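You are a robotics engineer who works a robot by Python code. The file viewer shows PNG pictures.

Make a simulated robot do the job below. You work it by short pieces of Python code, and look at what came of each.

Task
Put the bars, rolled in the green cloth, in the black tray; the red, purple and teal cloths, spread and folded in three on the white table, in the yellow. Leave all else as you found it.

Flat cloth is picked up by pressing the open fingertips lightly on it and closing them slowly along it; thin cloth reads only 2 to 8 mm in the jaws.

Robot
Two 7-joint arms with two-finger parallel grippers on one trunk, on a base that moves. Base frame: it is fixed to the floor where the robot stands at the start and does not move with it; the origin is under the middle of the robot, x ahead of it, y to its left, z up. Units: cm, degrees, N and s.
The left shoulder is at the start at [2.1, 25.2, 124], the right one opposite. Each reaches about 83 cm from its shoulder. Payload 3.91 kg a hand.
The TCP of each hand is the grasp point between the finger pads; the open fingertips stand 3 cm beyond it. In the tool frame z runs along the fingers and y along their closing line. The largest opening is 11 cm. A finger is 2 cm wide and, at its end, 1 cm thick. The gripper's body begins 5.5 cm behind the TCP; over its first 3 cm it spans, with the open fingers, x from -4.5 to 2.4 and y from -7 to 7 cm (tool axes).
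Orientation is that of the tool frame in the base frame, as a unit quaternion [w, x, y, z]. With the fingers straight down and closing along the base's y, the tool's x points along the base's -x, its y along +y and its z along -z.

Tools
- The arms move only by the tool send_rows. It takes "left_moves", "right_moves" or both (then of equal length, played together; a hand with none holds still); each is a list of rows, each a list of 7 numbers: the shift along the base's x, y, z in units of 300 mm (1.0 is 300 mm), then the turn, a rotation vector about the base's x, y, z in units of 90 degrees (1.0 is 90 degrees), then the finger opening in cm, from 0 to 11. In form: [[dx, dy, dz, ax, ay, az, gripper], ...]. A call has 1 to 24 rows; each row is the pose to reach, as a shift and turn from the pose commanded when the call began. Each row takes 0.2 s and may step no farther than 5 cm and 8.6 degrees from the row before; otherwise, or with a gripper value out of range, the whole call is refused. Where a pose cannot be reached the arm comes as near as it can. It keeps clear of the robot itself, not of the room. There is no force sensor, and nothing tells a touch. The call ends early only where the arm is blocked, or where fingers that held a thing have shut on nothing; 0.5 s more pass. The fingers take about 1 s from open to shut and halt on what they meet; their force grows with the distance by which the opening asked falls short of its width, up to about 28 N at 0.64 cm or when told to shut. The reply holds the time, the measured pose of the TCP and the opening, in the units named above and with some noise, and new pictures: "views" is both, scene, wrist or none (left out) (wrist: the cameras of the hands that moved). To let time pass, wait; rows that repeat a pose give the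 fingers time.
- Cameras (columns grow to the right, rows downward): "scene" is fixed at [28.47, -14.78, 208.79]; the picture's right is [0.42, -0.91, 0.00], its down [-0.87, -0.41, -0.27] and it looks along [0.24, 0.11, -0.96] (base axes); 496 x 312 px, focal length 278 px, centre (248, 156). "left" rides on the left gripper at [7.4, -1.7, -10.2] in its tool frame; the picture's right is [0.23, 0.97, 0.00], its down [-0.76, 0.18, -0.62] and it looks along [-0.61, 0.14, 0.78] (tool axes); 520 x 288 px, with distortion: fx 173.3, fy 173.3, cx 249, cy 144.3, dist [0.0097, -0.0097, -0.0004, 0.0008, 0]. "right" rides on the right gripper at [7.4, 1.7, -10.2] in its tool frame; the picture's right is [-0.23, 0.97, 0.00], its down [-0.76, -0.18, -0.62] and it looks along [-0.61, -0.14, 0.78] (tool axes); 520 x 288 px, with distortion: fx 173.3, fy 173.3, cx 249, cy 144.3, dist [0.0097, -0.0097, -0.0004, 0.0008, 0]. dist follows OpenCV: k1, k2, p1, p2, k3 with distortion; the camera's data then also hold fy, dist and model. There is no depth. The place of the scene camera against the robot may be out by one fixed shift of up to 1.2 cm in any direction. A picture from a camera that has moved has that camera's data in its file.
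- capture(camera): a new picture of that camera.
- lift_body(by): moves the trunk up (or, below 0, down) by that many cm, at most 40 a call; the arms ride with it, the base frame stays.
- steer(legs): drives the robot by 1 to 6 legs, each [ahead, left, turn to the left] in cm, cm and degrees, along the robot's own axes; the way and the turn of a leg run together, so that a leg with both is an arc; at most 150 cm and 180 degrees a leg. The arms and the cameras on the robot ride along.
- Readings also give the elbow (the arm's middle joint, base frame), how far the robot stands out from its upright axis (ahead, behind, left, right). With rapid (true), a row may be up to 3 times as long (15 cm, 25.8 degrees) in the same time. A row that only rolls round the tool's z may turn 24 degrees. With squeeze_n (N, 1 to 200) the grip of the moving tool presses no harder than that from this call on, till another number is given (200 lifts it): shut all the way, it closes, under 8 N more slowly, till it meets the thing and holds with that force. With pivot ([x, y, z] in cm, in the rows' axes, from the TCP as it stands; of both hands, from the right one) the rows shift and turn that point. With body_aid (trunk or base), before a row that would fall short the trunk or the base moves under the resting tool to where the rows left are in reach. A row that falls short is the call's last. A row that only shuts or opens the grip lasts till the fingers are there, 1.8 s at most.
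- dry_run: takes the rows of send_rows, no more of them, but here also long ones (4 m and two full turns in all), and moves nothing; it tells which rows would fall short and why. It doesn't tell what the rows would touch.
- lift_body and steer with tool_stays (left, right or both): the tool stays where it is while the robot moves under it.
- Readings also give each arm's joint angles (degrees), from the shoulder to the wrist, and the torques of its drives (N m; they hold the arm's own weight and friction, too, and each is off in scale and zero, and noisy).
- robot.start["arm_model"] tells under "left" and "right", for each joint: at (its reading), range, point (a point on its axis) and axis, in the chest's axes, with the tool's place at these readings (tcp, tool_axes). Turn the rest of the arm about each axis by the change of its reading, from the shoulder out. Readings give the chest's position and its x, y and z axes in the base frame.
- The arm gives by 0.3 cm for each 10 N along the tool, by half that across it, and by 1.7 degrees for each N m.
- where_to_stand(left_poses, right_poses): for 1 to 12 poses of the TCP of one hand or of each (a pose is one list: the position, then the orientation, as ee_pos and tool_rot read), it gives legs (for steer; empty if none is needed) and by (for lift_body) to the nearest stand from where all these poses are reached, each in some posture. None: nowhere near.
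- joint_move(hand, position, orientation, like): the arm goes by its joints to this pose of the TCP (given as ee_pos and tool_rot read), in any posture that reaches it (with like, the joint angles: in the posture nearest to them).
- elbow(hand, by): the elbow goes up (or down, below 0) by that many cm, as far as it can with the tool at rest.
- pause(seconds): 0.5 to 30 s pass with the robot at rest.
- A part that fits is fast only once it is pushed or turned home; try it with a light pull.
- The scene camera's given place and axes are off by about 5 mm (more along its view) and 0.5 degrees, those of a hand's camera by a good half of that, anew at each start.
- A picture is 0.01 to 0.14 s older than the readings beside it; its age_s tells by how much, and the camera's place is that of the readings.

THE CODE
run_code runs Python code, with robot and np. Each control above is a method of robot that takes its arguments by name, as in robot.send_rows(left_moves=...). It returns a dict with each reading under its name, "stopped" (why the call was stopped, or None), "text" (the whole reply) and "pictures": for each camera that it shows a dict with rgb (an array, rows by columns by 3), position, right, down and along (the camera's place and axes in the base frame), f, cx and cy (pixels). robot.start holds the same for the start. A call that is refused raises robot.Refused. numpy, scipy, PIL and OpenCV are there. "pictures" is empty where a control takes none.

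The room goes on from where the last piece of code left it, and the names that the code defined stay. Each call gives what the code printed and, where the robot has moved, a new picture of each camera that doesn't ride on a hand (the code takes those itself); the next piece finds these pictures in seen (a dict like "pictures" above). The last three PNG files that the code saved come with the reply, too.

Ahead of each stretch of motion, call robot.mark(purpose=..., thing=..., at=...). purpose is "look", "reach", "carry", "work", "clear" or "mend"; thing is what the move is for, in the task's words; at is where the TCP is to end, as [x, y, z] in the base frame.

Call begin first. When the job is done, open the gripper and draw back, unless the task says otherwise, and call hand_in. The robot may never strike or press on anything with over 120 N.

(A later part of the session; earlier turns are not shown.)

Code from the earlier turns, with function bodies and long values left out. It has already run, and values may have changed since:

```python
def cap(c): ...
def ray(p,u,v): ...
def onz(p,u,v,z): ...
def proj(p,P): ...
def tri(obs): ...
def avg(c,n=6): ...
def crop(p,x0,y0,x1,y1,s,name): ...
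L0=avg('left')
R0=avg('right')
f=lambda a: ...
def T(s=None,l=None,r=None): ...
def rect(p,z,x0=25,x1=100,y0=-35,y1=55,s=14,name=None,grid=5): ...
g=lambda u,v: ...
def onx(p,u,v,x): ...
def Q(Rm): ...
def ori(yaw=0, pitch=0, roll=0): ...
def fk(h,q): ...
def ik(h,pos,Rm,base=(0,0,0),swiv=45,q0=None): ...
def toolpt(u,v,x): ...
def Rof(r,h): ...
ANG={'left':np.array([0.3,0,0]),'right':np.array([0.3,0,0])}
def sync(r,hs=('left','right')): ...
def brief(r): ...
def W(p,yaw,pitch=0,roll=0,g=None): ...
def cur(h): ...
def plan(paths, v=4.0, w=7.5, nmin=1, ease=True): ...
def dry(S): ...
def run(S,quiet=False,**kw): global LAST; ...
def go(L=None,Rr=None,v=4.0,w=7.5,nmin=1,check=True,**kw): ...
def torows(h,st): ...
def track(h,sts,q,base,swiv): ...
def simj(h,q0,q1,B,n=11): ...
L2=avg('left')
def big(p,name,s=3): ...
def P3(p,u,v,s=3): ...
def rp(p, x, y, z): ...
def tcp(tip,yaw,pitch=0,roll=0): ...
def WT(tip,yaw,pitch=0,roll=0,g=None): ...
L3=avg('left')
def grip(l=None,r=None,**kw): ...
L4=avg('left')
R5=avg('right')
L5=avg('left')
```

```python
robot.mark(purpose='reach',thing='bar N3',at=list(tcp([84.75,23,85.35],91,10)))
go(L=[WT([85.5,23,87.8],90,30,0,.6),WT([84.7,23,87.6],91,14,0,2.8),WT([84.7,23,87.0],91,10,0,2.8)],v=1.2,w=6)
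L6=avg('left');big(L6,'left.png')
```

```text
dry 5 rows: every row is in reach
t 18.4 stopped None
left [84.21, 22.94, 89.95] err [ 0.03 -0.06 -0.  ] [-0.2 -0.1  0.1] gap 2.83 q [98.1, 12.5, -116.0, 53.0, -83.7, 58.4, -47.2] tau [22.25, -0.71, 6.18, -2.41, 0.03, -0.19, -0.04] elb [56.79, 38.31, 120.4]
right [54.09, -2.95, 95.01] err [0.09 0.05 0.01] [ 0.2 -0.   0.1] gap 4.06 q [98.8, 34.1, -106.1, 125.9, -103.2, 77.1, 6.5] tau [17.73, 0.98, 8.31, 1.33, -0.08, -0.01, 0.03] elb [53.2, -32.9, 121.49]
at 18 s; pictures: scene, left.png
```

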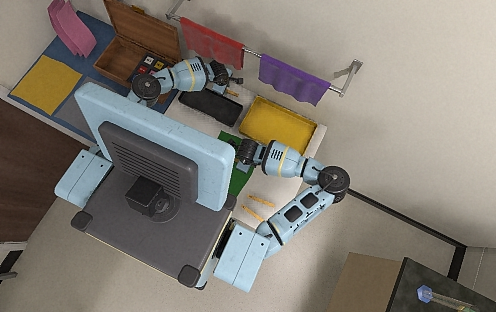

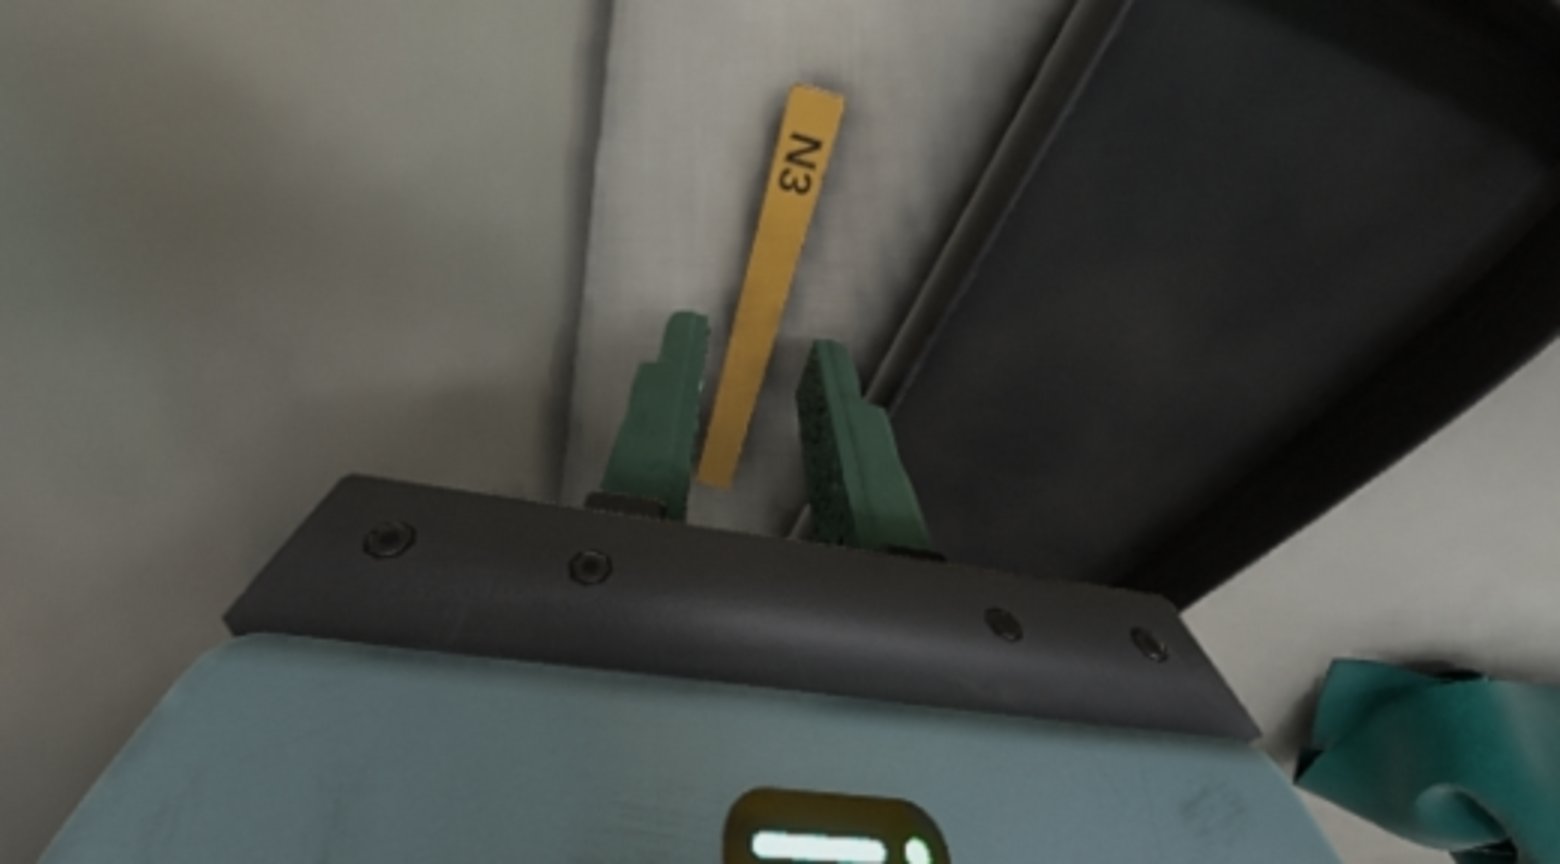

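```python
print([onz(*P3(L6,*a),86.1).round(2) for a in[(792,85),(843,96),(698,482),(727,488)]])
go(L=[WT([84.8,23,85.3],91,10,0,2.6)],v=1,quiet=True)
r=grip(l=0)
assert r['left_finger_gap']>0.8
robot.mark(purpose='carry',thing='bar N3 to the green cloth',at=[53.5,5.2,90.5])
go(L=[WT([84.3,23,89.5],91,10),WT([76,19,92.5],90,7),WT([59,8,91],88,1),WT([53.5,5.2,87.5],87.5,0)],
   Rr=[W([54,-5,95],-92),W([54,-10,96],-92,0,0,7),W([53.5,-14,97],-92,0,0,10),W([53,-14.3,97],-92,0,0,11)],v=3.5)
L7=avg('left');big(L7,'left.png')
```

```text
[array([85.49, 16.52, 86.1 ]), array([84.3 , 16.43, 86.1 ]), array([85.23, 29.31, 86.1 ]), array([84.11, 29.16, 86.1 ])]
dry 2 rows: every row is in reach
t 19.9 stopped None
left [84.39, 22.97, 88.22] err [ 0.11 -0.03 -0.03] [-0.2 -0.1  0. ] gap 1.15 q [95.9, 11.3, -115.8, 49.8, -83.7, 57.4, -48.7] tau [22.49, -0.05, 5.7, -2.3, -0.03, -0.27, -0.01] elb [56.71, 37.6, 119.1]
right [54.09, -2.96, 94.99] err [ 0.09  0.04 -0.01] [ 0.2 -0.   0.1] gap 4.06 q [98.8, 34.1, -106.1, 125.9, -103.2, 77.1, 6.5] tau [18.05, 0.36, 8.48, 1.44, -0.1, 0.04, 0.06] elb [53.2, -32.9, 121.49]
dry 12 rows: every row is in reach
t 22.7 stopped None
left [53.58, 5.14, 90.5] err [ 0.08 -0.06  0.  ] [0.  0.2 0.1] gap 1.15 q [106.3, 0.9, -119.6, 105.4, -94.2, 60.5, 12.0] tau [16.21, 0.73, 7.2, -0.57, 0.05, -0.24, -0.06] elb [57.28, 31.7, 124.8]
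right [53.12, -14.33, 96.99] err [ 0.12 -0.03 -0.01] [0.  0.  0.1] gap 10.85 q [103.7, 57.0, -108.8, 134.9, -102.2, 77.0, -8.7] tau [14.42, -0.11, 7.38, 0.85, -0.06, 0.02, 0.05] elb [44.71, -43.09, 123.48]
at 23 s; pictures: scene, left.png
```

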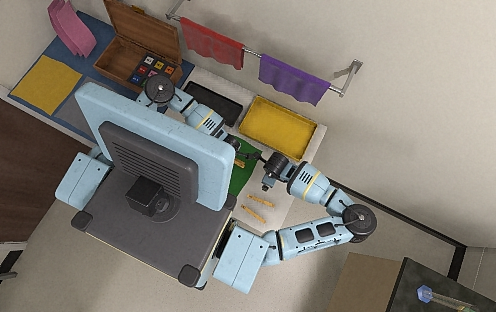

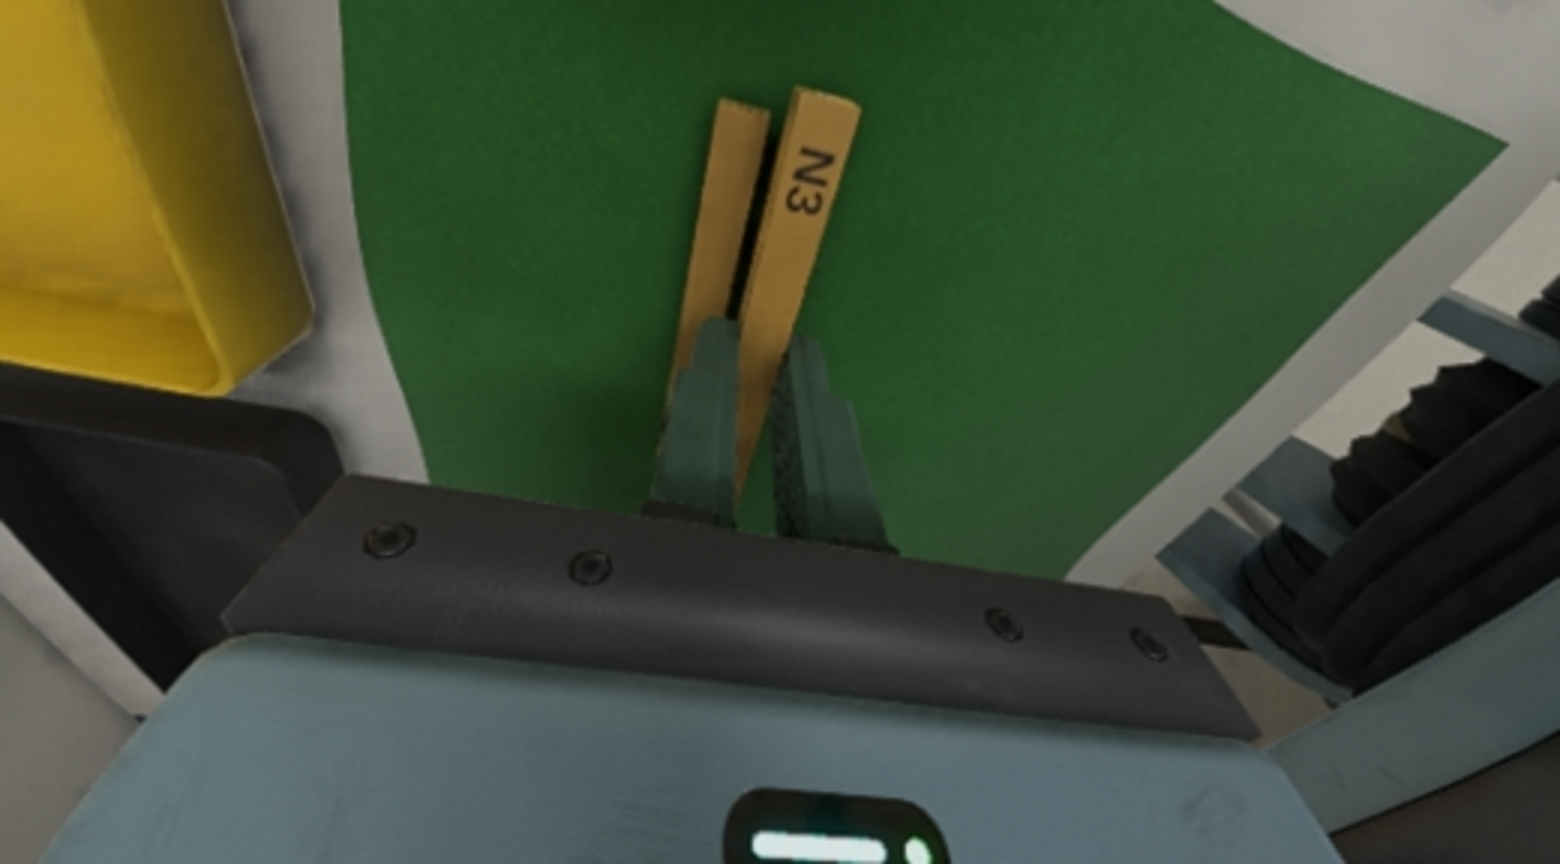

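```python
for z in(85.4,85.8,86.2):print(z,[onz(*P3(L7,*a),z).round(2) for a in[(720,98),(769,110),(727,312),(672,400)]])
for z in(87.6,88,88.4):print(z,'N3',[onz(*P3(L7,*a),z).round(2) for a in[(797,87),(852,99),(739,320),(795,330)]])
print('corner',tri([P3(L7,1508,144),P3(L0,626,135),P3(R0,814,160)]),tri([P3(L7,1508,144),P3(R5,363,400)]))
print('N2 end',tri([P3(L7,720,98),P3(R5,782,208)]),tri([P3(L7,769,110),P3(R5,747,217)]))
for z in(85.4,85.8,86.2):print(z,[onz(*P3(R5,*a),z).round(2) for a in[(782,208),(747,217)]])
```

```text
85.4 [array([55.36, -0.65, 85.4 ]), array([54.1 , -0.63, 85.4 ]), array([54.25,  4.98, 85.4 ]), array([55.64,  8.7 , 85.4 ])]
85.8 [array([55.35, -0.69, 85.8 ]), array([54.12, -0.67, 85.8 ]), array([54.27,  4.79, 85.8 ]), array([55.63,  8.41, 85.8 ])]
86.2 [array([55.34, -0.74, 86.2 ]), array([54.15, -0.71, 86.2 ]), array([54.29,  4.6 , 86.2 ]), array([55.61,  8.13, 86.2 ])]
87.6 N3 [array([53.74, -1.38, 87.6 ]), array([52.53, -1.39, 87.6 ]), array([54.  ,  4.11, 87.6 ]), array([52.41,  4.12, 87.6 ])]
88 N3 [array([53.77, -1.41, 88.  ]), array([52.6 , -1.42, 88.  ]), array([54.03,  3.91, 88.  ]), array([52.48,  3.92, 88.  ])]
88.4 N3 [array([53.81, -1.44, 88.4 ]), array([52.68, -1.44, 88.4 ]), array([54.06,  3.72, 88.4 ]), array([52.56,  3.73, 88.4 ])]
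corner (array([34.64, -3.87, 85.53]), [0.05, 0.18, 0.2]) (array([36.98, -3.62, 87.18]), [0.13, 0.13])
N2 end (array([55.59, -0.85, 86.99]), [0.27, 0.27]) (array([54.43, -0.82, 87.02]), [0.24, 0.24])
85.4 [array([55.84, -1.31, 85.4 ]), array([54.54, -1.26, 85.4 ])]
85.8 [array([55.84, -1.2 , 85.8 ]), array([54.57, -1.15, 85.8 ])]
86.2 [array([55.85, -1.09, 86.2 ]), array([54.6 , -1.05, 86.2 ])]
at 23 s; pictures: none, as the robot has not moved
```

```python
robot.mark(purpose='carry',thing='bar N3 onto the green cloth',at=[53.6,5.7,89.35])
go(L=[WT([53.6,5.7,86.35],88.5,0)],v=.8)
grip(l=2.0,quiet=True)
L8=avg('left');big(L8,'left.png')
robot.mark(purpose='clear',thing='bar N3',at=[51,24,97])
go(L=[W([53.5,6.5,92.5],88.5),W([52,16,97],89,0,0,3),W([51.5,25,97.5],90,0,0,3.5)],v=3.5)
L9=avg('left');big(L9,'right.png')
```

```text
dry 2 rows: every row is in reach
t 23.4 stopped None
left [53.64, 5.7, 89.27] err [ 0.04  0.   -0.08] [-0.1  0.1  0. ] gap 1.15 q [105.7, 1.0, -121.4, 105.1, -95.3, 58.8, 12.9] tau [16.6, 0.63, 7.16, -0.01, -0.04, -0.18, 0.04] elb [57.3, 31.8, 124.4]
right [53.12, -14.32, 96.97] err [ 0.12 -0.02 -0.03] [0.  0.2 0.1] gap 10.85 q [103.6, 57.0, -108.8, 134.9, -102.2, 77.0, -8.7] tau [15.23, 0.42, 7.79, 1.22, -0.03, 0.1, 0.08] elb [44.71, -43.0, 123.51]
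dry 7 rows: every row is in reach
t 26.0 stopped None
left [51.51, 24.97, 97.5] err [ 0.01 -0.03  0.  ] [-0.3  0.   0. ] gap 3.57 q [121.9, 37.0, -127.9, 135.5, -97.3, 60.7, 4.9] tau [13.66, -1.72, 6.1, -0.42, 0.07, -0.04, 0.04] elb [50.81, 51.91, 131.7]
right [53.11, -14.33, 96.98] err [ 0.11 -0.03 -0.02] [0.  0.  0.1] gap 10.85 q [103.5, 57.0, -108.9, 134.8, -102.2, 76.9, -8.7] tau [15.36, 0.13, 7.94, 1.03, -0.05, 0.09, 0.05] elb [44.71, -43.0, 123.51]
at 26 s; pictures: scene, left.png, right.png
```

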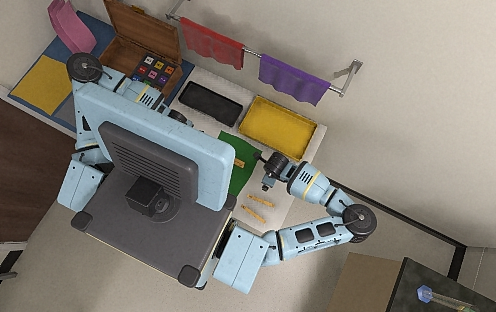

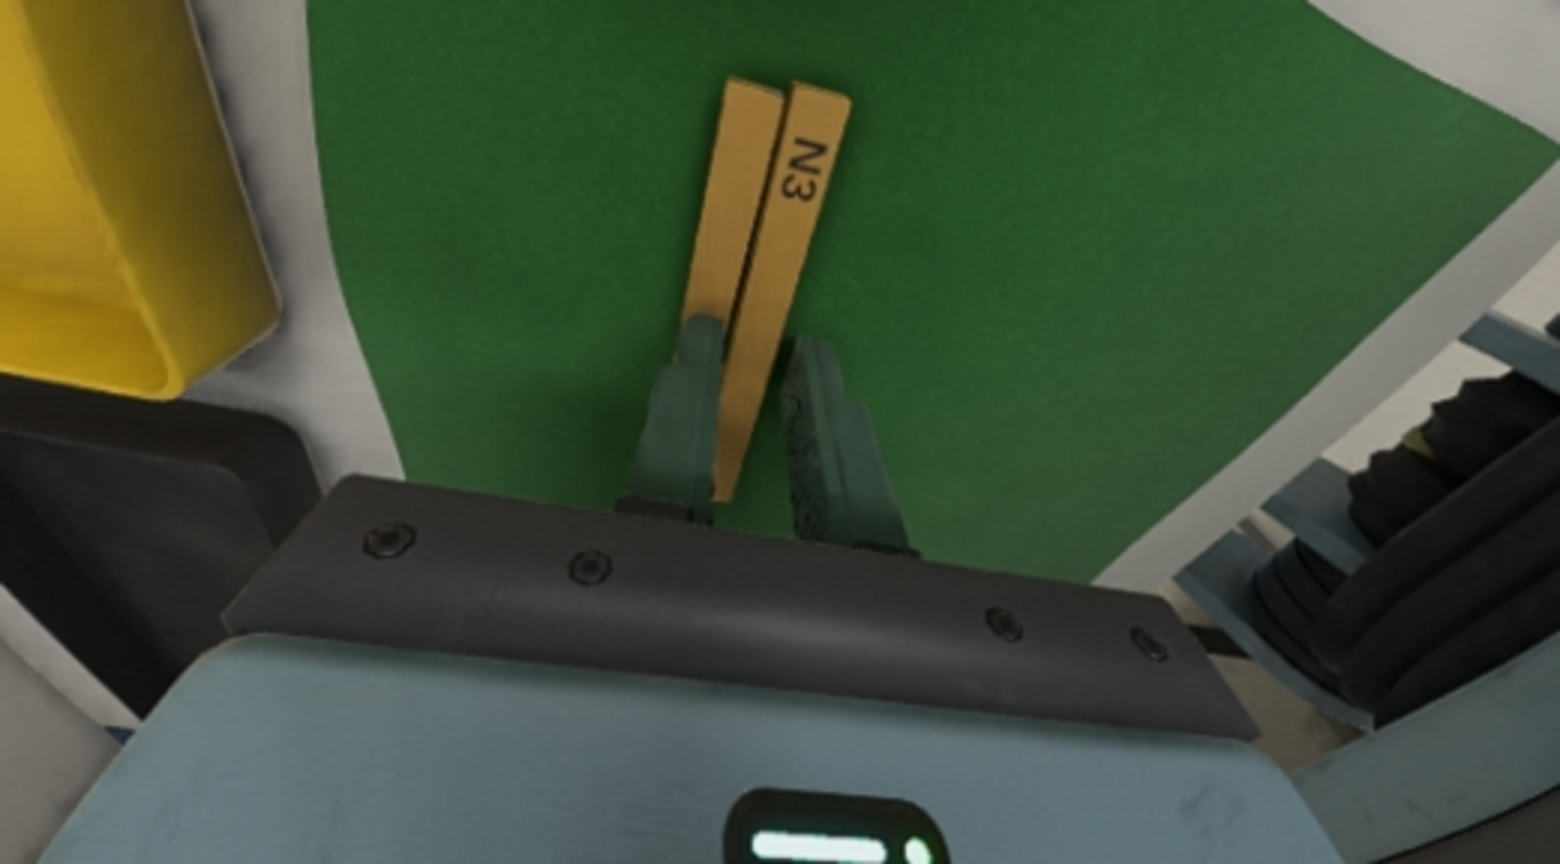

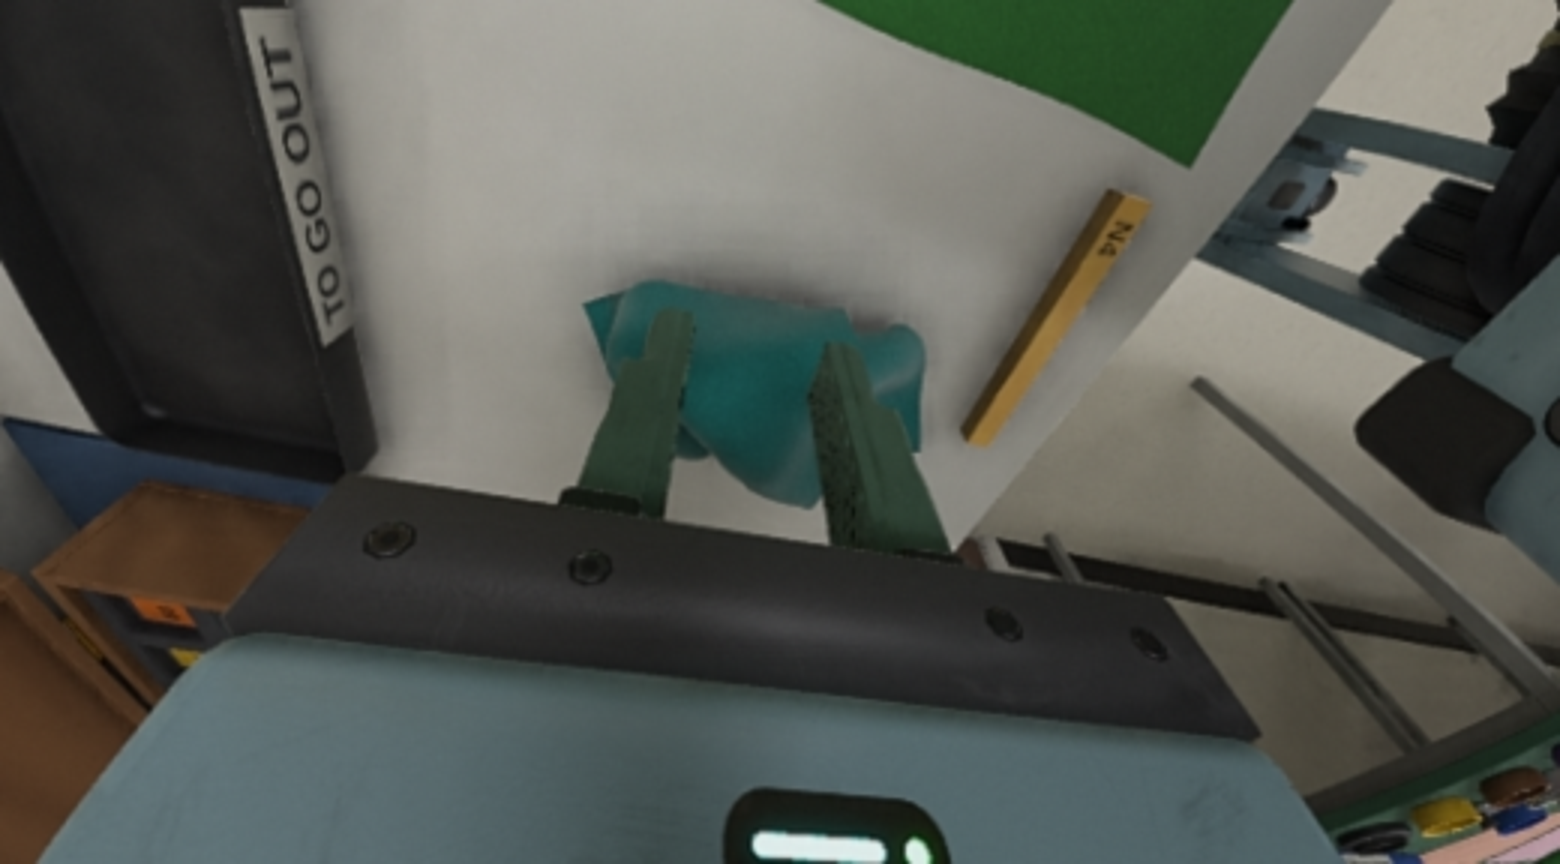

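```python
def steer(legs):
    h0=LAST['chest axes'][0]
    r=robot.steer(legs=legs);globals()['LAST']=r
    h1=r['chest axes'][0];dy=np.degrees(np.arctan2(h1[1],h1[0])-np.arctan2(h0[1],h0[0]))
    sync(r)
    for h in ANG: ANG[h]=ANG[h]+[dy,0,0]
    brief(r);print(r['robot x, y, heading'],r['chest position']);return r
robot.mark(purpose='reach',thing='the three near bars',at=[38.5,25,97.5])
steer([[-13,0,0]])
L10=avg('left');R10=avg('right');big(L10,'left.png');big(R10,'right.png')
```

```text
t 27.7 stopped None
left [38.62, 25.0, 97.53] err [0. 0. 0.] [0. 0. 0.] gap 3.57 q [121.9, 37.0, -127.9, 135.3, -97.2, 60.7, 4.8] tau [13.72, -1.3, 5.94, -0.13, -0.08, -0.18, 0.04] elb [37.89, 51.9, 131.7]
right [40.22, -14.29, 97.01] err [0. 0. 0.] [0. 0. 0.] gap 10.85 q [103.5, 57.0, -108.9, 134.8, -102.2, 76.9, -8.7] tau [14.88, -0.08, 7.55, 0.88, -0.21, 0.01, 0.13] elb [32.0, -43.01, 123.57]
[8.92, 8.09, 0.3] [9.08, 8.41, 124.51]
at 28 s; pictures: scene, left.png, right.png
```

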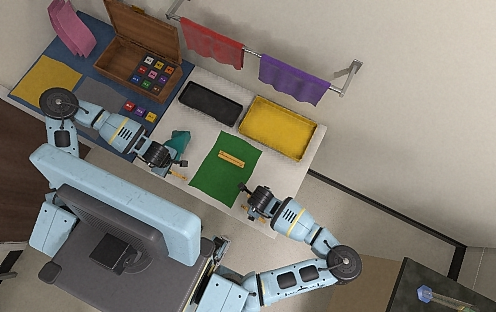

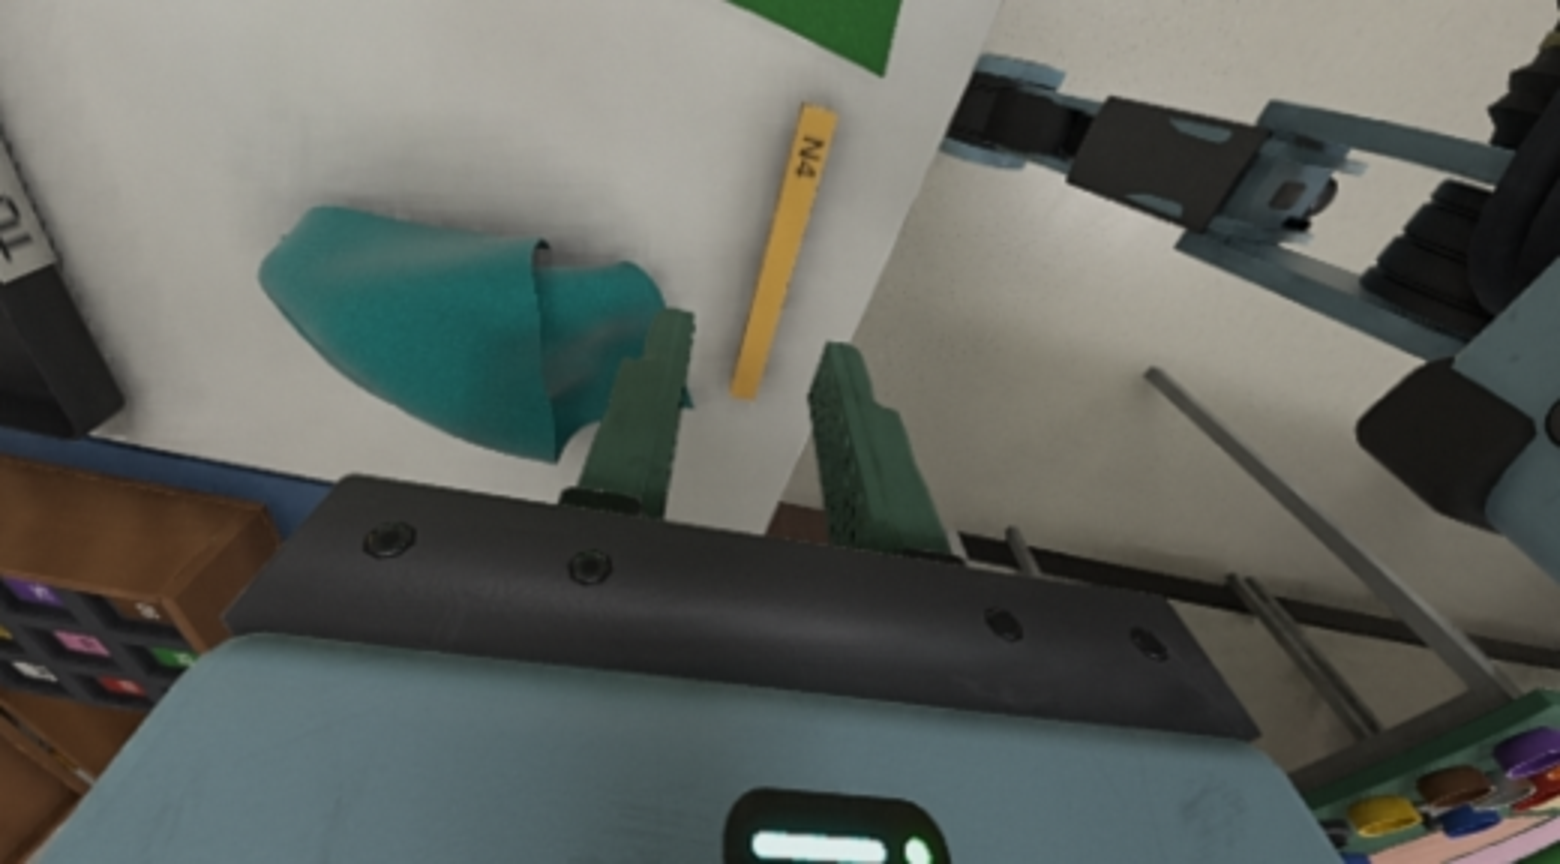

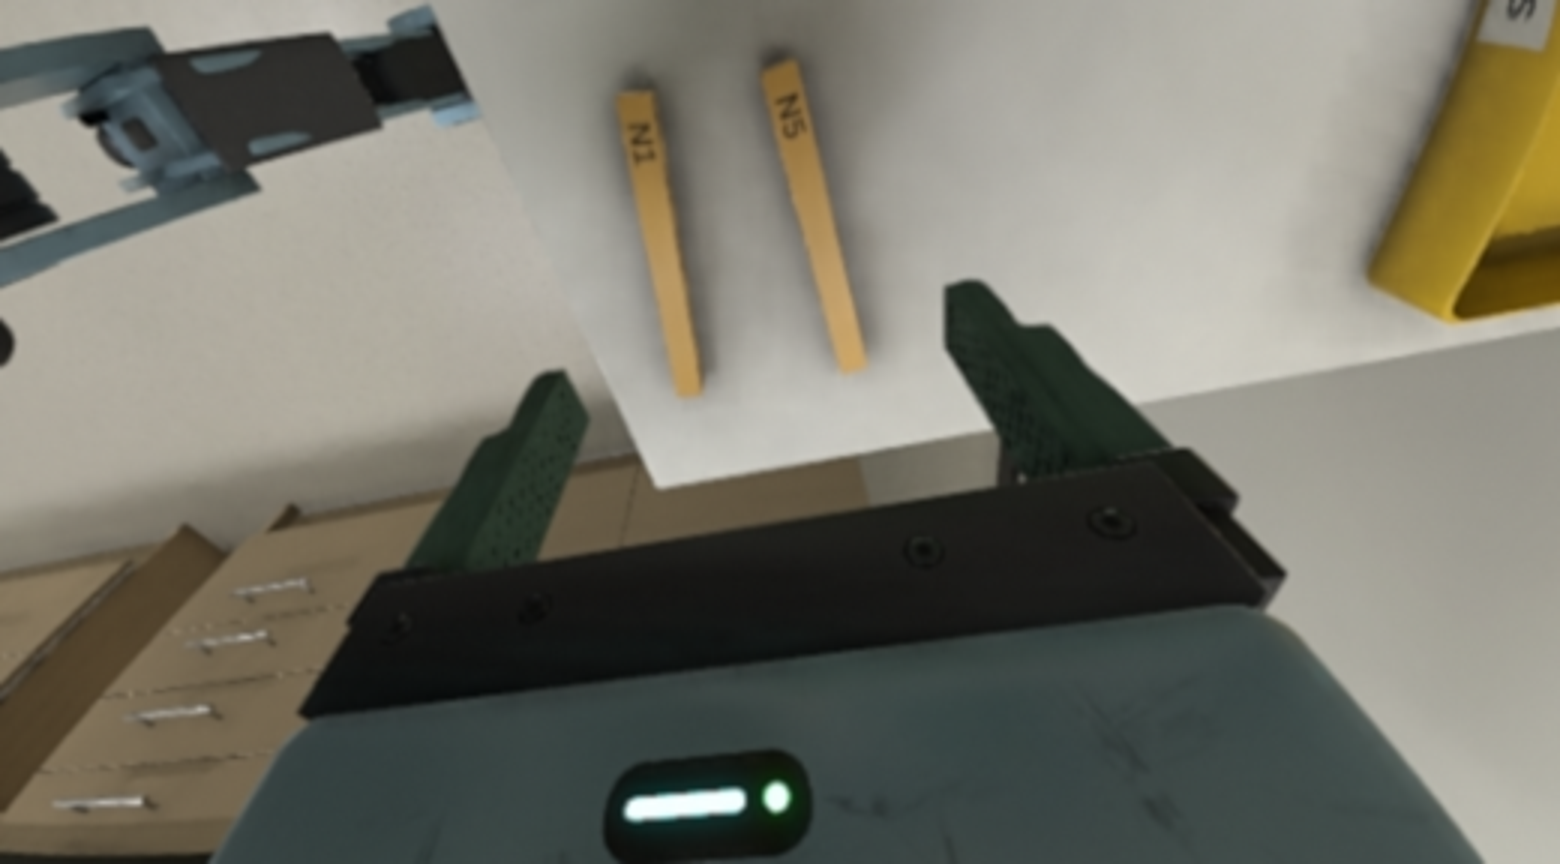

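```python
print('green NL',tri([P3(L9,1192,167),P3(L10,885,76)]))
print('N4',tri([P3(L9,1151,203),P3(L10,837,111)]),tri([P3(L9,988,446),P3(L10,754,400)]))
for z in(85.7,86.1):print(z,'N4',[onz(*P3(L10,*a),z).round(2) for a in[(804,104),(837,111),(731,396),(754,400)]])
for z in(85.3,85.7):
  print(z,'N1',[onz(*P3(R10,*a),z).round(2) for a in[(616,95),(651,92),(677,396),(699,394)]])
  print(z,'N5',[onz(*P3(R10,*a),z).round(2) for a in[(763,71),(796,61),(841,374),(866,369)]])
print(tri([P3(R10,616,95),P3(R5,449,457)]),tri([P3(R10,763,71),P3(R5,548,445)]))
print('N3 in left',[onz(*P3(L8,*a),86.2).round(2) for a in[(729,77),(783,91),(795,82),(851,98),(731,502)]])
```

```text
green NL (array([35.21, 18.04, 85.36]), [0.0, 0.0])
N4 (array([36.7 , 19.41, 86.44]), [0.06, 0.06]) (array([36.62, 32.05, 86.33]), [0.02, 0.02])
85.7 N4 [array([37.81, 19.48, 85.7 ]), array([36.58, 19.41, 85.7 ]), array([37.71, 32.48, 85.7 ]), array([36.51, 32.45, 85.7 ])]
86.1 N4 [array([37.86, 19.44, 86.1 ]), array([36.65, 19.38, 86.1 ]), array([37.76, 32.21, 86.1 ]), array([36.58, 32.19, 86.1 ])]
85.3 N1 [array([37.09, -7.95, 85.3 ]), array([38.32, -8.19, 85.3 ]), array([ 34.79, -20.66,  85.3 ]), array([ 35.91, -20.83,  85.3 ])]
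85.3 N5 [array([42.29, -8.62, 85.3 ]), array([43.44, -8.64, 85.3 ]), array([ 43.05, -21.51,  85.3 ]), array([ 44.27, -21.54,  85.3 ])]
85.7 N1 [array([37.18, -7.93, 85.7 ]), array([38.39, -8.17, 85.7 ]), array([ 34.92, -20.41,  85.7 ]), array([ 36.02, -20.58,  85.7 ])]
85.7 N5 [array([42.28, -8.6 , 85.7 ]), array([43.42, -8.62, 85.7 ]), array([ 43.03, -21.25,  85.7 ]), array([ 44.23, -21.28,  85.7 ])]
(array([37.28, -8.02, 85.81]), [0.11, 0.11]) (array([42.35, -8.67, 85.76]), [0.1, 0.1])
N3 in left [array([55.34, -0.68, 86.2 ]), array([54.15, -0.67, 86.2 ]), array([53.94, -0.87, 86.2 ]), array([52.68, -0.84, 86.2 ]), array([52.96, 11.96, 86.2 ])]
at 28 s; pictures: none, as the robot has not moved
```

```python
robot.mark(purpose='reach',thing='bars N4, N1 and N5',at=[37.2,25.75,88.55])
go(L=[W([37.3,25.7,91.5],90.5,0,0,3.3),W([37.2,25.75,88.55],90.5,0,0,3)],Rr=[W([39.9,-14.5,91],-93.5,0,0,10.5),W([39.85,-14.6,87.8],-93.5,0,0,10)],v=2.5)
S={'left':np.array([np.r_[cur('left')[:6],g] for g in np.linspace(3,1.6,7)]),'right':np.array([np.r_[cur('right')[:6],g] for g in np.linspace(9,2.8,7)])}
run(S,quiet=True)
r=grip(l=0,r=0)
L11=avg('left');R11=avg('right');big(L11,'left.png');big(R11,'right.png')
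```

```text
dry 4 rows: every row is in reach
t 28.9 stopped None
left [37.24, 25.74, 88.58] err [ 0.04 -0.01  0.03] [-0.2  0.1 -0. ] gap 2.97 q [102.8, 39.1, -126.4, 131.3, -115.5, 63.2, 8.4] tau [13.6, 0.1, 5.59, 1.48, -0.06, -0.24, -0.05] elb [38.3, 52.91, 122.4]
right [39.88, -14.58, 87.78] err [ 0.03  0.02 -0.02] [-0.2  0.1 -0.1] gap 10.01 q [92.7, 53.7, -114.8, 128.1, -115.9, 69.1, -5.6] tau [14.58, 1.66, 7.36, 2.41, -0.08, -0.02, 0.02] elb [32.78, -41.91, 119.11]
t 35.8 stopped None
left [37.23, 25.77, 88.58] err [0.03 0.02 0.03] [-0.2  0.1 -0. ] gap 1.15 q [102.9, 39.1, -126.4, 131.4, -115.5, 63.2, 8.4] tau [13.93, -0.31, 5.81, 1.75, 0.0, -0.12, 0.0] elb [38.3, 52.91, 122.4]
right [39.87, -14.58, 87.77] err [ 0.02  0.02 -0.03] [-0.2  0.1 -0.1] gap 2.42 q [92.7, 53.7, -114.8, 128.1, -115.9, 69.1, -5.6] tau [14.93, 1.58, 7.28, 2.22, -0.06, 0.08, 0.04] elb [32.78, -41.91, 119.11]
at 40 s; pictures: scene, left.png, right.png
```

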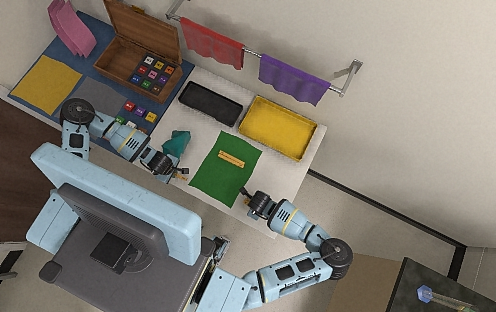

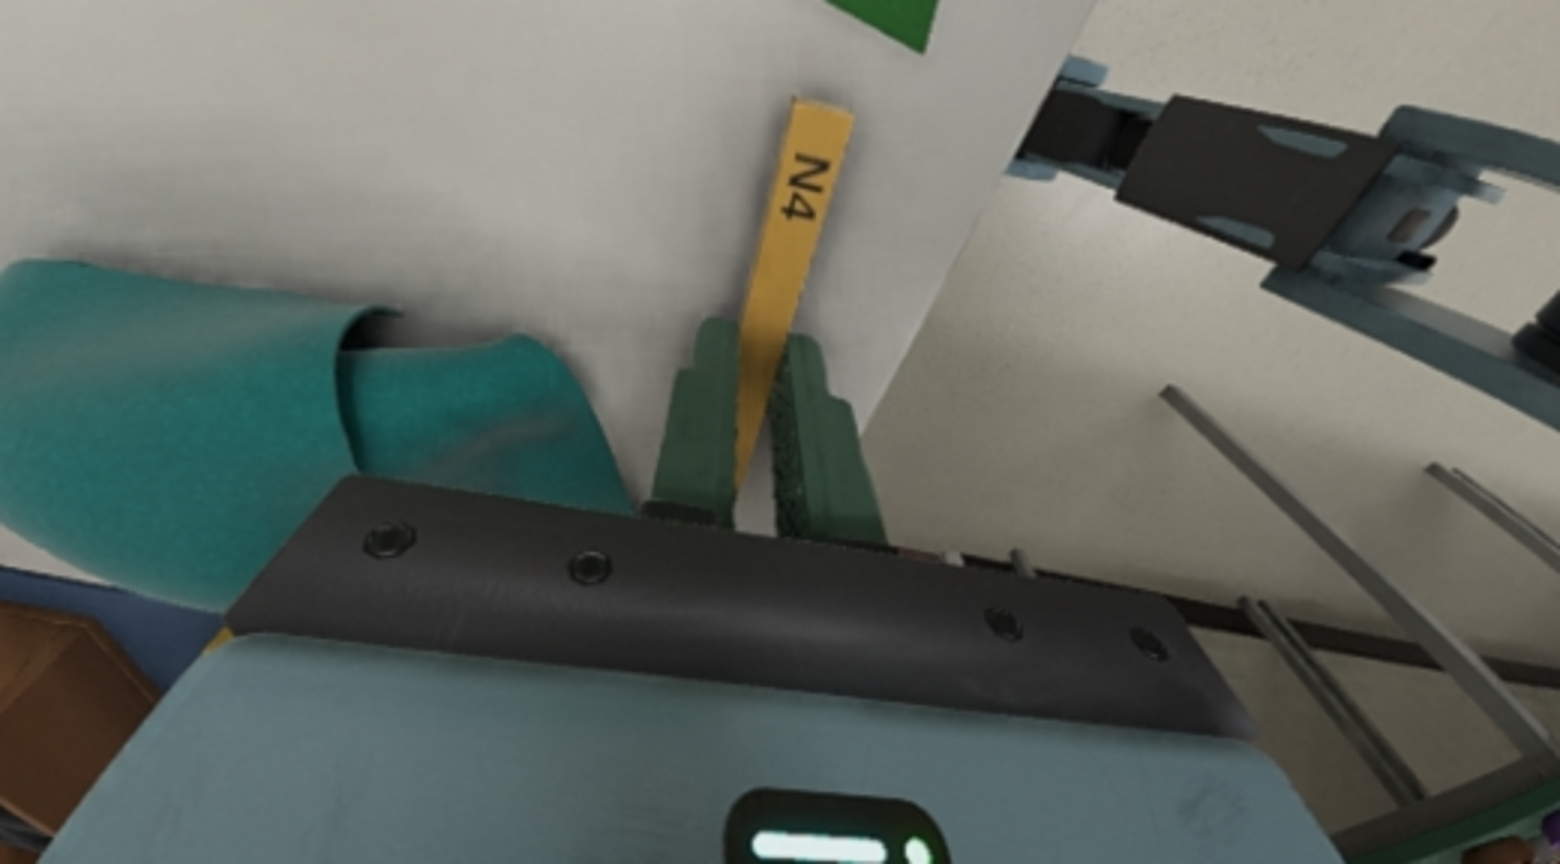

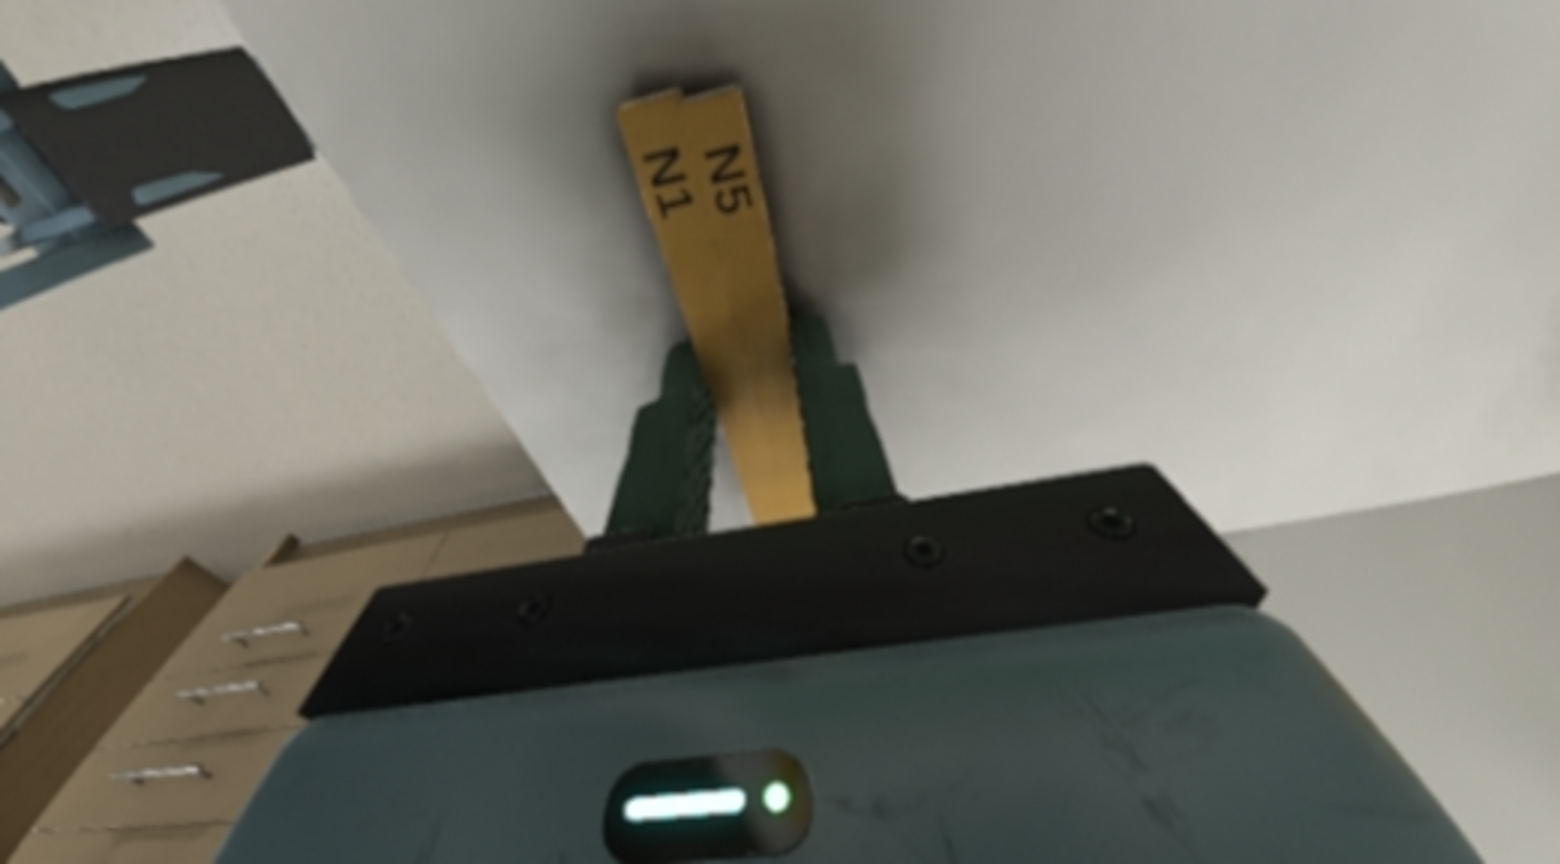

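```python
robot.mark(purpose='carry',thing='bar N4 to the green cloth',at=[51.8,5.55,90.5])
go(L=[W([37.5,24.5,91.5],90.5),W([43,12.5,93],89.5),W([51.7,5.55,90.6],88.5)],Rr=[W([40.2,-14.8,90.5],-93.5),W([46,-16,93],-92.5),W([53,-16,93.5],-91.5)],v=3.5)
L12=avg('left');big(L12,'left.png')
```

```text
dry 9 rows: every row is in reach
t 42.8 stopped None
left [51.76, 5.48, 90.58] err [ 0.06 -0.07 -0.02] [0. 0. 0.] gap 1.15 q [98.2, 3.8, -110.9, 83.8, -91.7, 68.6, -10.7] tau [19.37, -0.23, 7.38, -0.37, -0.06, -0.24, 0.04] elb [44.09, 33.2, 120.9]
right [53.01, -15.95, 93.48] err [ 0.01  0.05 -0.02] [ 0.2 -0.   0.3] gap 2.42 q [100.0, 48.1, -107.7, 105.8, -96.7, 71.7, -29.5] tau [19.57, 0.64, 9.59, 0.24, -0.04, -0.01, 0.05] elb [35.61, -39.49, 122.4]
at 45 s; pictures: scene, left.png
```

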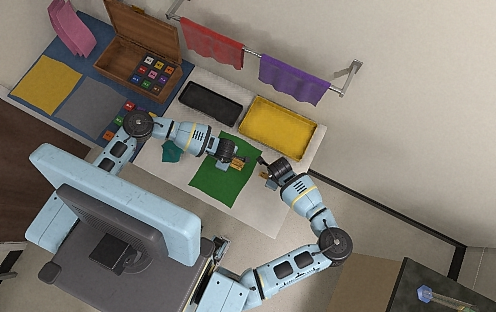

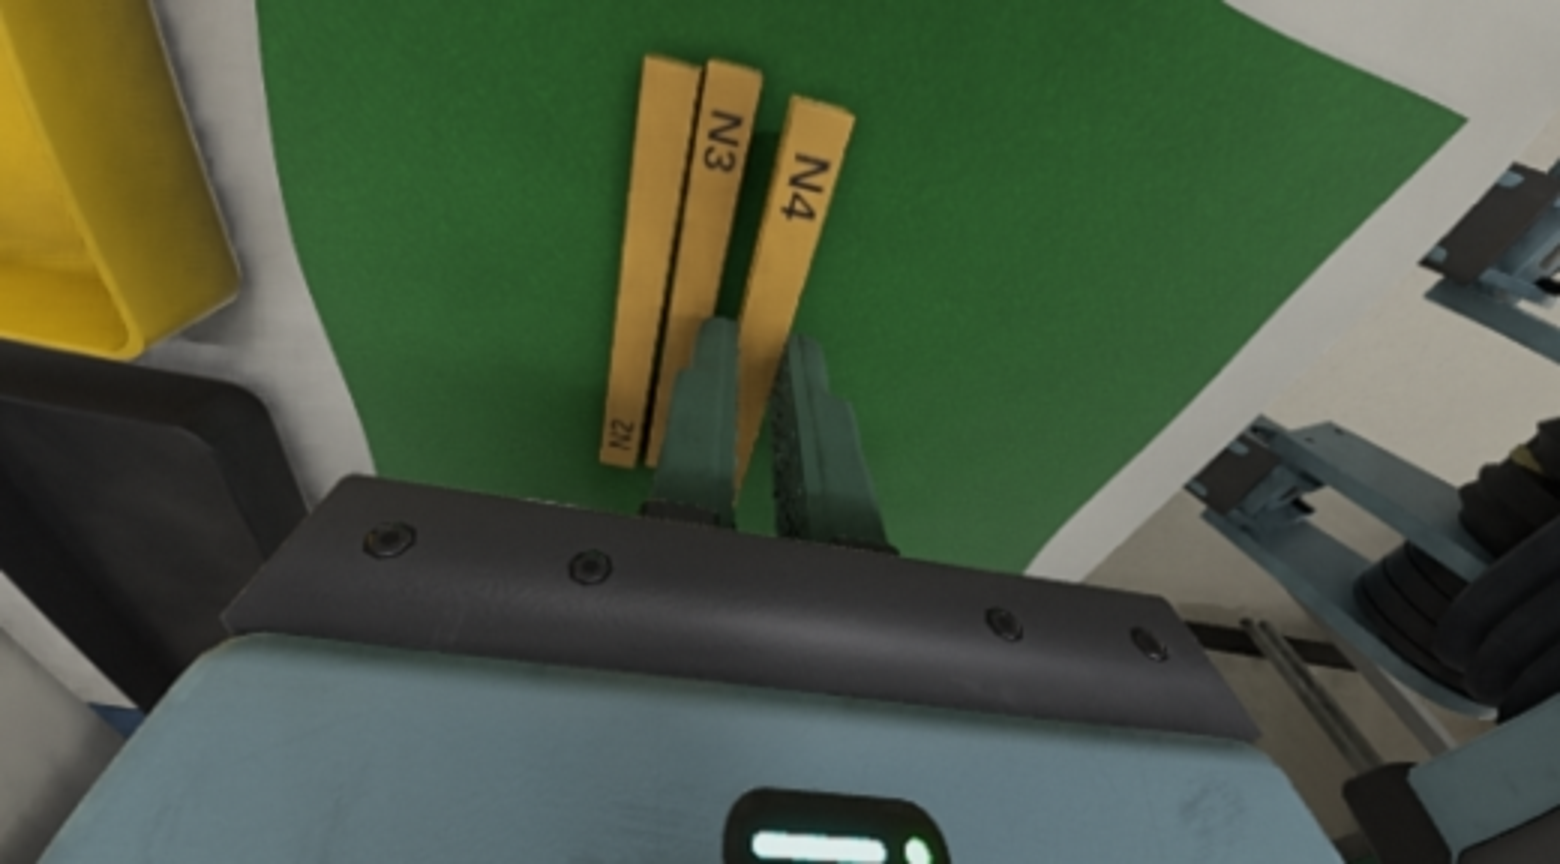

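```python
a=[onz(*P3(L12,*a),86.2).round(2) for a in[(646,54),(762,71),(716,312),(600,463)]];print(a)
b=[onz(*P3(L12,*a),88.2).round(2) for a in[(794,96),(739,320)]];print(b)
dx=(a[1][0]-b[0][0]+a[2][0]-b[1][0])/2-0.13;dy=a[1][1]-b[0][1];print(dx,dy)
assert abs(dx)<1 and abs(dy)<1
robot.mark(purpose='carry',thing='bar N4 onto the green cloth',at=[51.7+dx,5.55+dy,89.35])
go(L=[W([51.7+dx,5.55+dy,89.35],88.5)],v=.8,quiet=True)
grip(l=2.0,quiet=True)
robot.mark(purpose='carry',thing='bars N1 and N5 onto the other three',at=[53.7,5.1,91])
go(L=[W([52.2,6.5,92],88.5),W([56,16,94.5],88.5,0,0,3),W([61,27,95],88.5,0,0,5)],Rr=[W([53,-15.5,93.5],-91.5),W([53.5,-6,93.3],-91.5),W([53.7,5.1,91],-91.5)],v=3.5)
R13=avg('right');big(R13,'right.png')
```

```text
[array([55.41, -0.78, 86.2 ]), array([52.76, -1.01, 86.2 ]), array([52.79,  5.11, 86.2 ]), array([56.05, 12.04, 86.2 ])]
[array([52.09, -0.85, 88.2 ]), array([52.23,  4.26, 88.2 ])]
0.48499999999999843 -0.16000000000000003
dry 2 rows: every row is in reach
dry 8 rows: every row is in reach
t 49.6 stopped None
left [61.06, 27.03, 94.97] err [ 0.06  0.03 -0.03] [-0.3  0.2  0. ] gap 5.08 q [103.8, 30.7, -110.1, 84.2, -86.3, 70.7, -39.1] tau [20.79, -0.23, 7.76, -0.74, 0.05, -0.05, 0.05] elb [41.01, 48.32, 123.82]
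right [53.7, 5.15, 91.0] err [0.   0.05 0.  ] [0.1 0.1 0.2] gap 2.42 q [94.9, 15.4, -104.7, 89.2, -97.0, 73.3, -12.6] tau [23.09, 0.8, 9.68, 0.5, -0.02, 0.0, 0.03] elb [43.77, -22.61, 119.11]
at 52 s; pictures: scene, right.png
```

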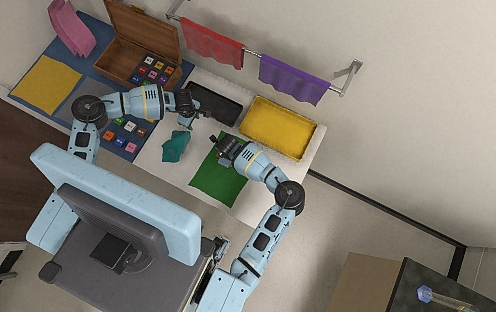

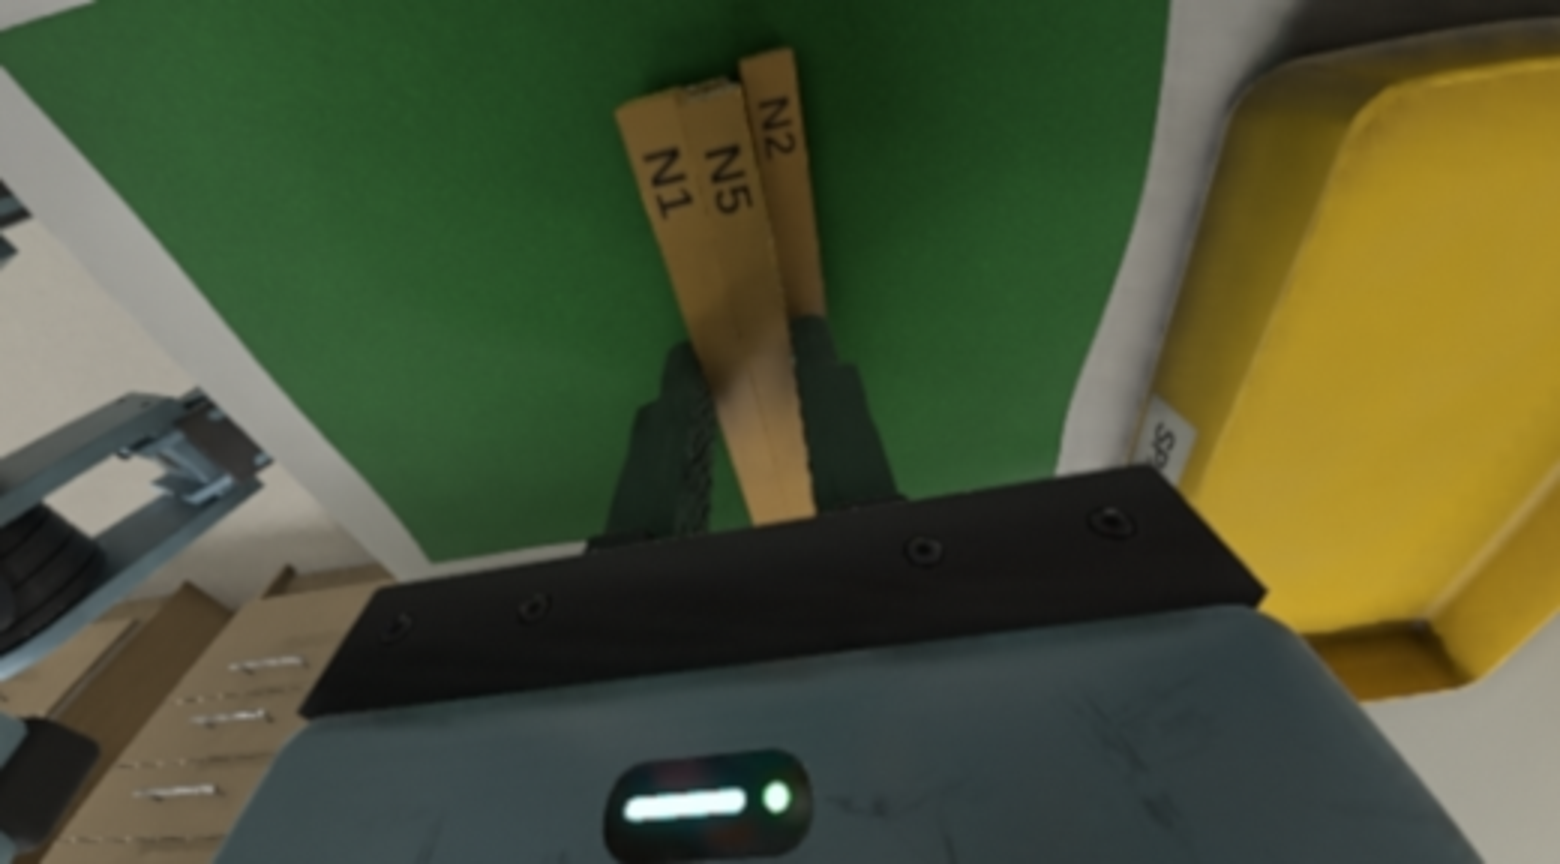

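```python
a=[onz(*P3(R13,*a),86.0).round(2) for a in[(740,61),(792,48),(824,315)]];print(a)
b=[onz(*P3(R13,*a),89).round(2) for a in[(616,107),(739,86),(790,320)]];print(b)
dx=(a[1][0]-b[1][0]+a[2][0]-b[2][0])/2-0.75;print(dx);assert abs(dx)<1
go(Rr=[W([53.7+dx,5.25,89.25],-91.7)],v=.8)
grip(r=3.4,quiet=True)
robot.mark(purpose='clear',thing='the bars',at=[57,-3,95])
go(Rr=[W([53.8+dx,5,92],-91.7),W([57,-3,95],-91.7,0,0,5)],v=3)
R14=avg('right');big(R14,'right.png');S3=avg('scene');rect(S3,84.8,25,75,-20,30,22,'s.png',2.5)
```

```text
[array([55.18, 11.59, 86.  ]), array([56.43, 11.52, 86.  ]), array([56.07,  4.65, 86.  ])]
[array([52.69, 11.63, 89.  ]), array([55.15, 11.35, 89.  ]), array([55.12,  6.24, 89.  ])]
0.365000000000002
dry 3 rows: every row is in reach
t 54.9 stopped None
left [61.07, 27.0, 94.99] err [ 0.07  0.   -0.01] [-0.3  0.2  0. ] gap 5.08 q [103.8, 30.7, -110.1, 84.3, -86.3, 70.7, -39.1] tau [20.24, -0.06, 7.82, -1.01, 0.04, -0.16, -0.02] elb [41.01, 48.29, 123.9]
right [54.15, 5.25, 89.23] err [ 0.08  0.   -0.02] [0.1 0.1 0.4] gap 2.42 q [93.2, 14.4, -105.4, 86.5, -97.9, 72.0, -13.9] tau [22.8, 0.74, 8.66, 0.44, -0.16, -0.01, 0.15] elb [43.71, -22.09, 118.1]
dry 4 rows: every row is in reach
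t 57.2 stopped None
left [61.05, 27.01, 94.99] err [ 0.05  0.01 -0.01] [-0.3  0.2  0. ] gap 5.08 q [103.9, 30.7, -110.1, 84.3, -86.3, 70.7, -39.1] tau [20.56, -0.19, 7.75, -1.01, 0.03, -0.14, 0.0] elb [41.01, 48.41, 123.8]
right [57.06, -3.02, 94.95] err [ 0.06 -0.02 -0.05] [ 0.2 -0.  -0.1] gap 5.0 q [99.7, 26.8, -103.6, 91.9, -92.9, 75.0, -22.1] tau [23.39, 0.4, 9.45, 0.17, -0.08, 0.13, 0.2] elb [42.3, -29.0, 121.91]
at 57 s; pictures: scene, right.png, s.png
```

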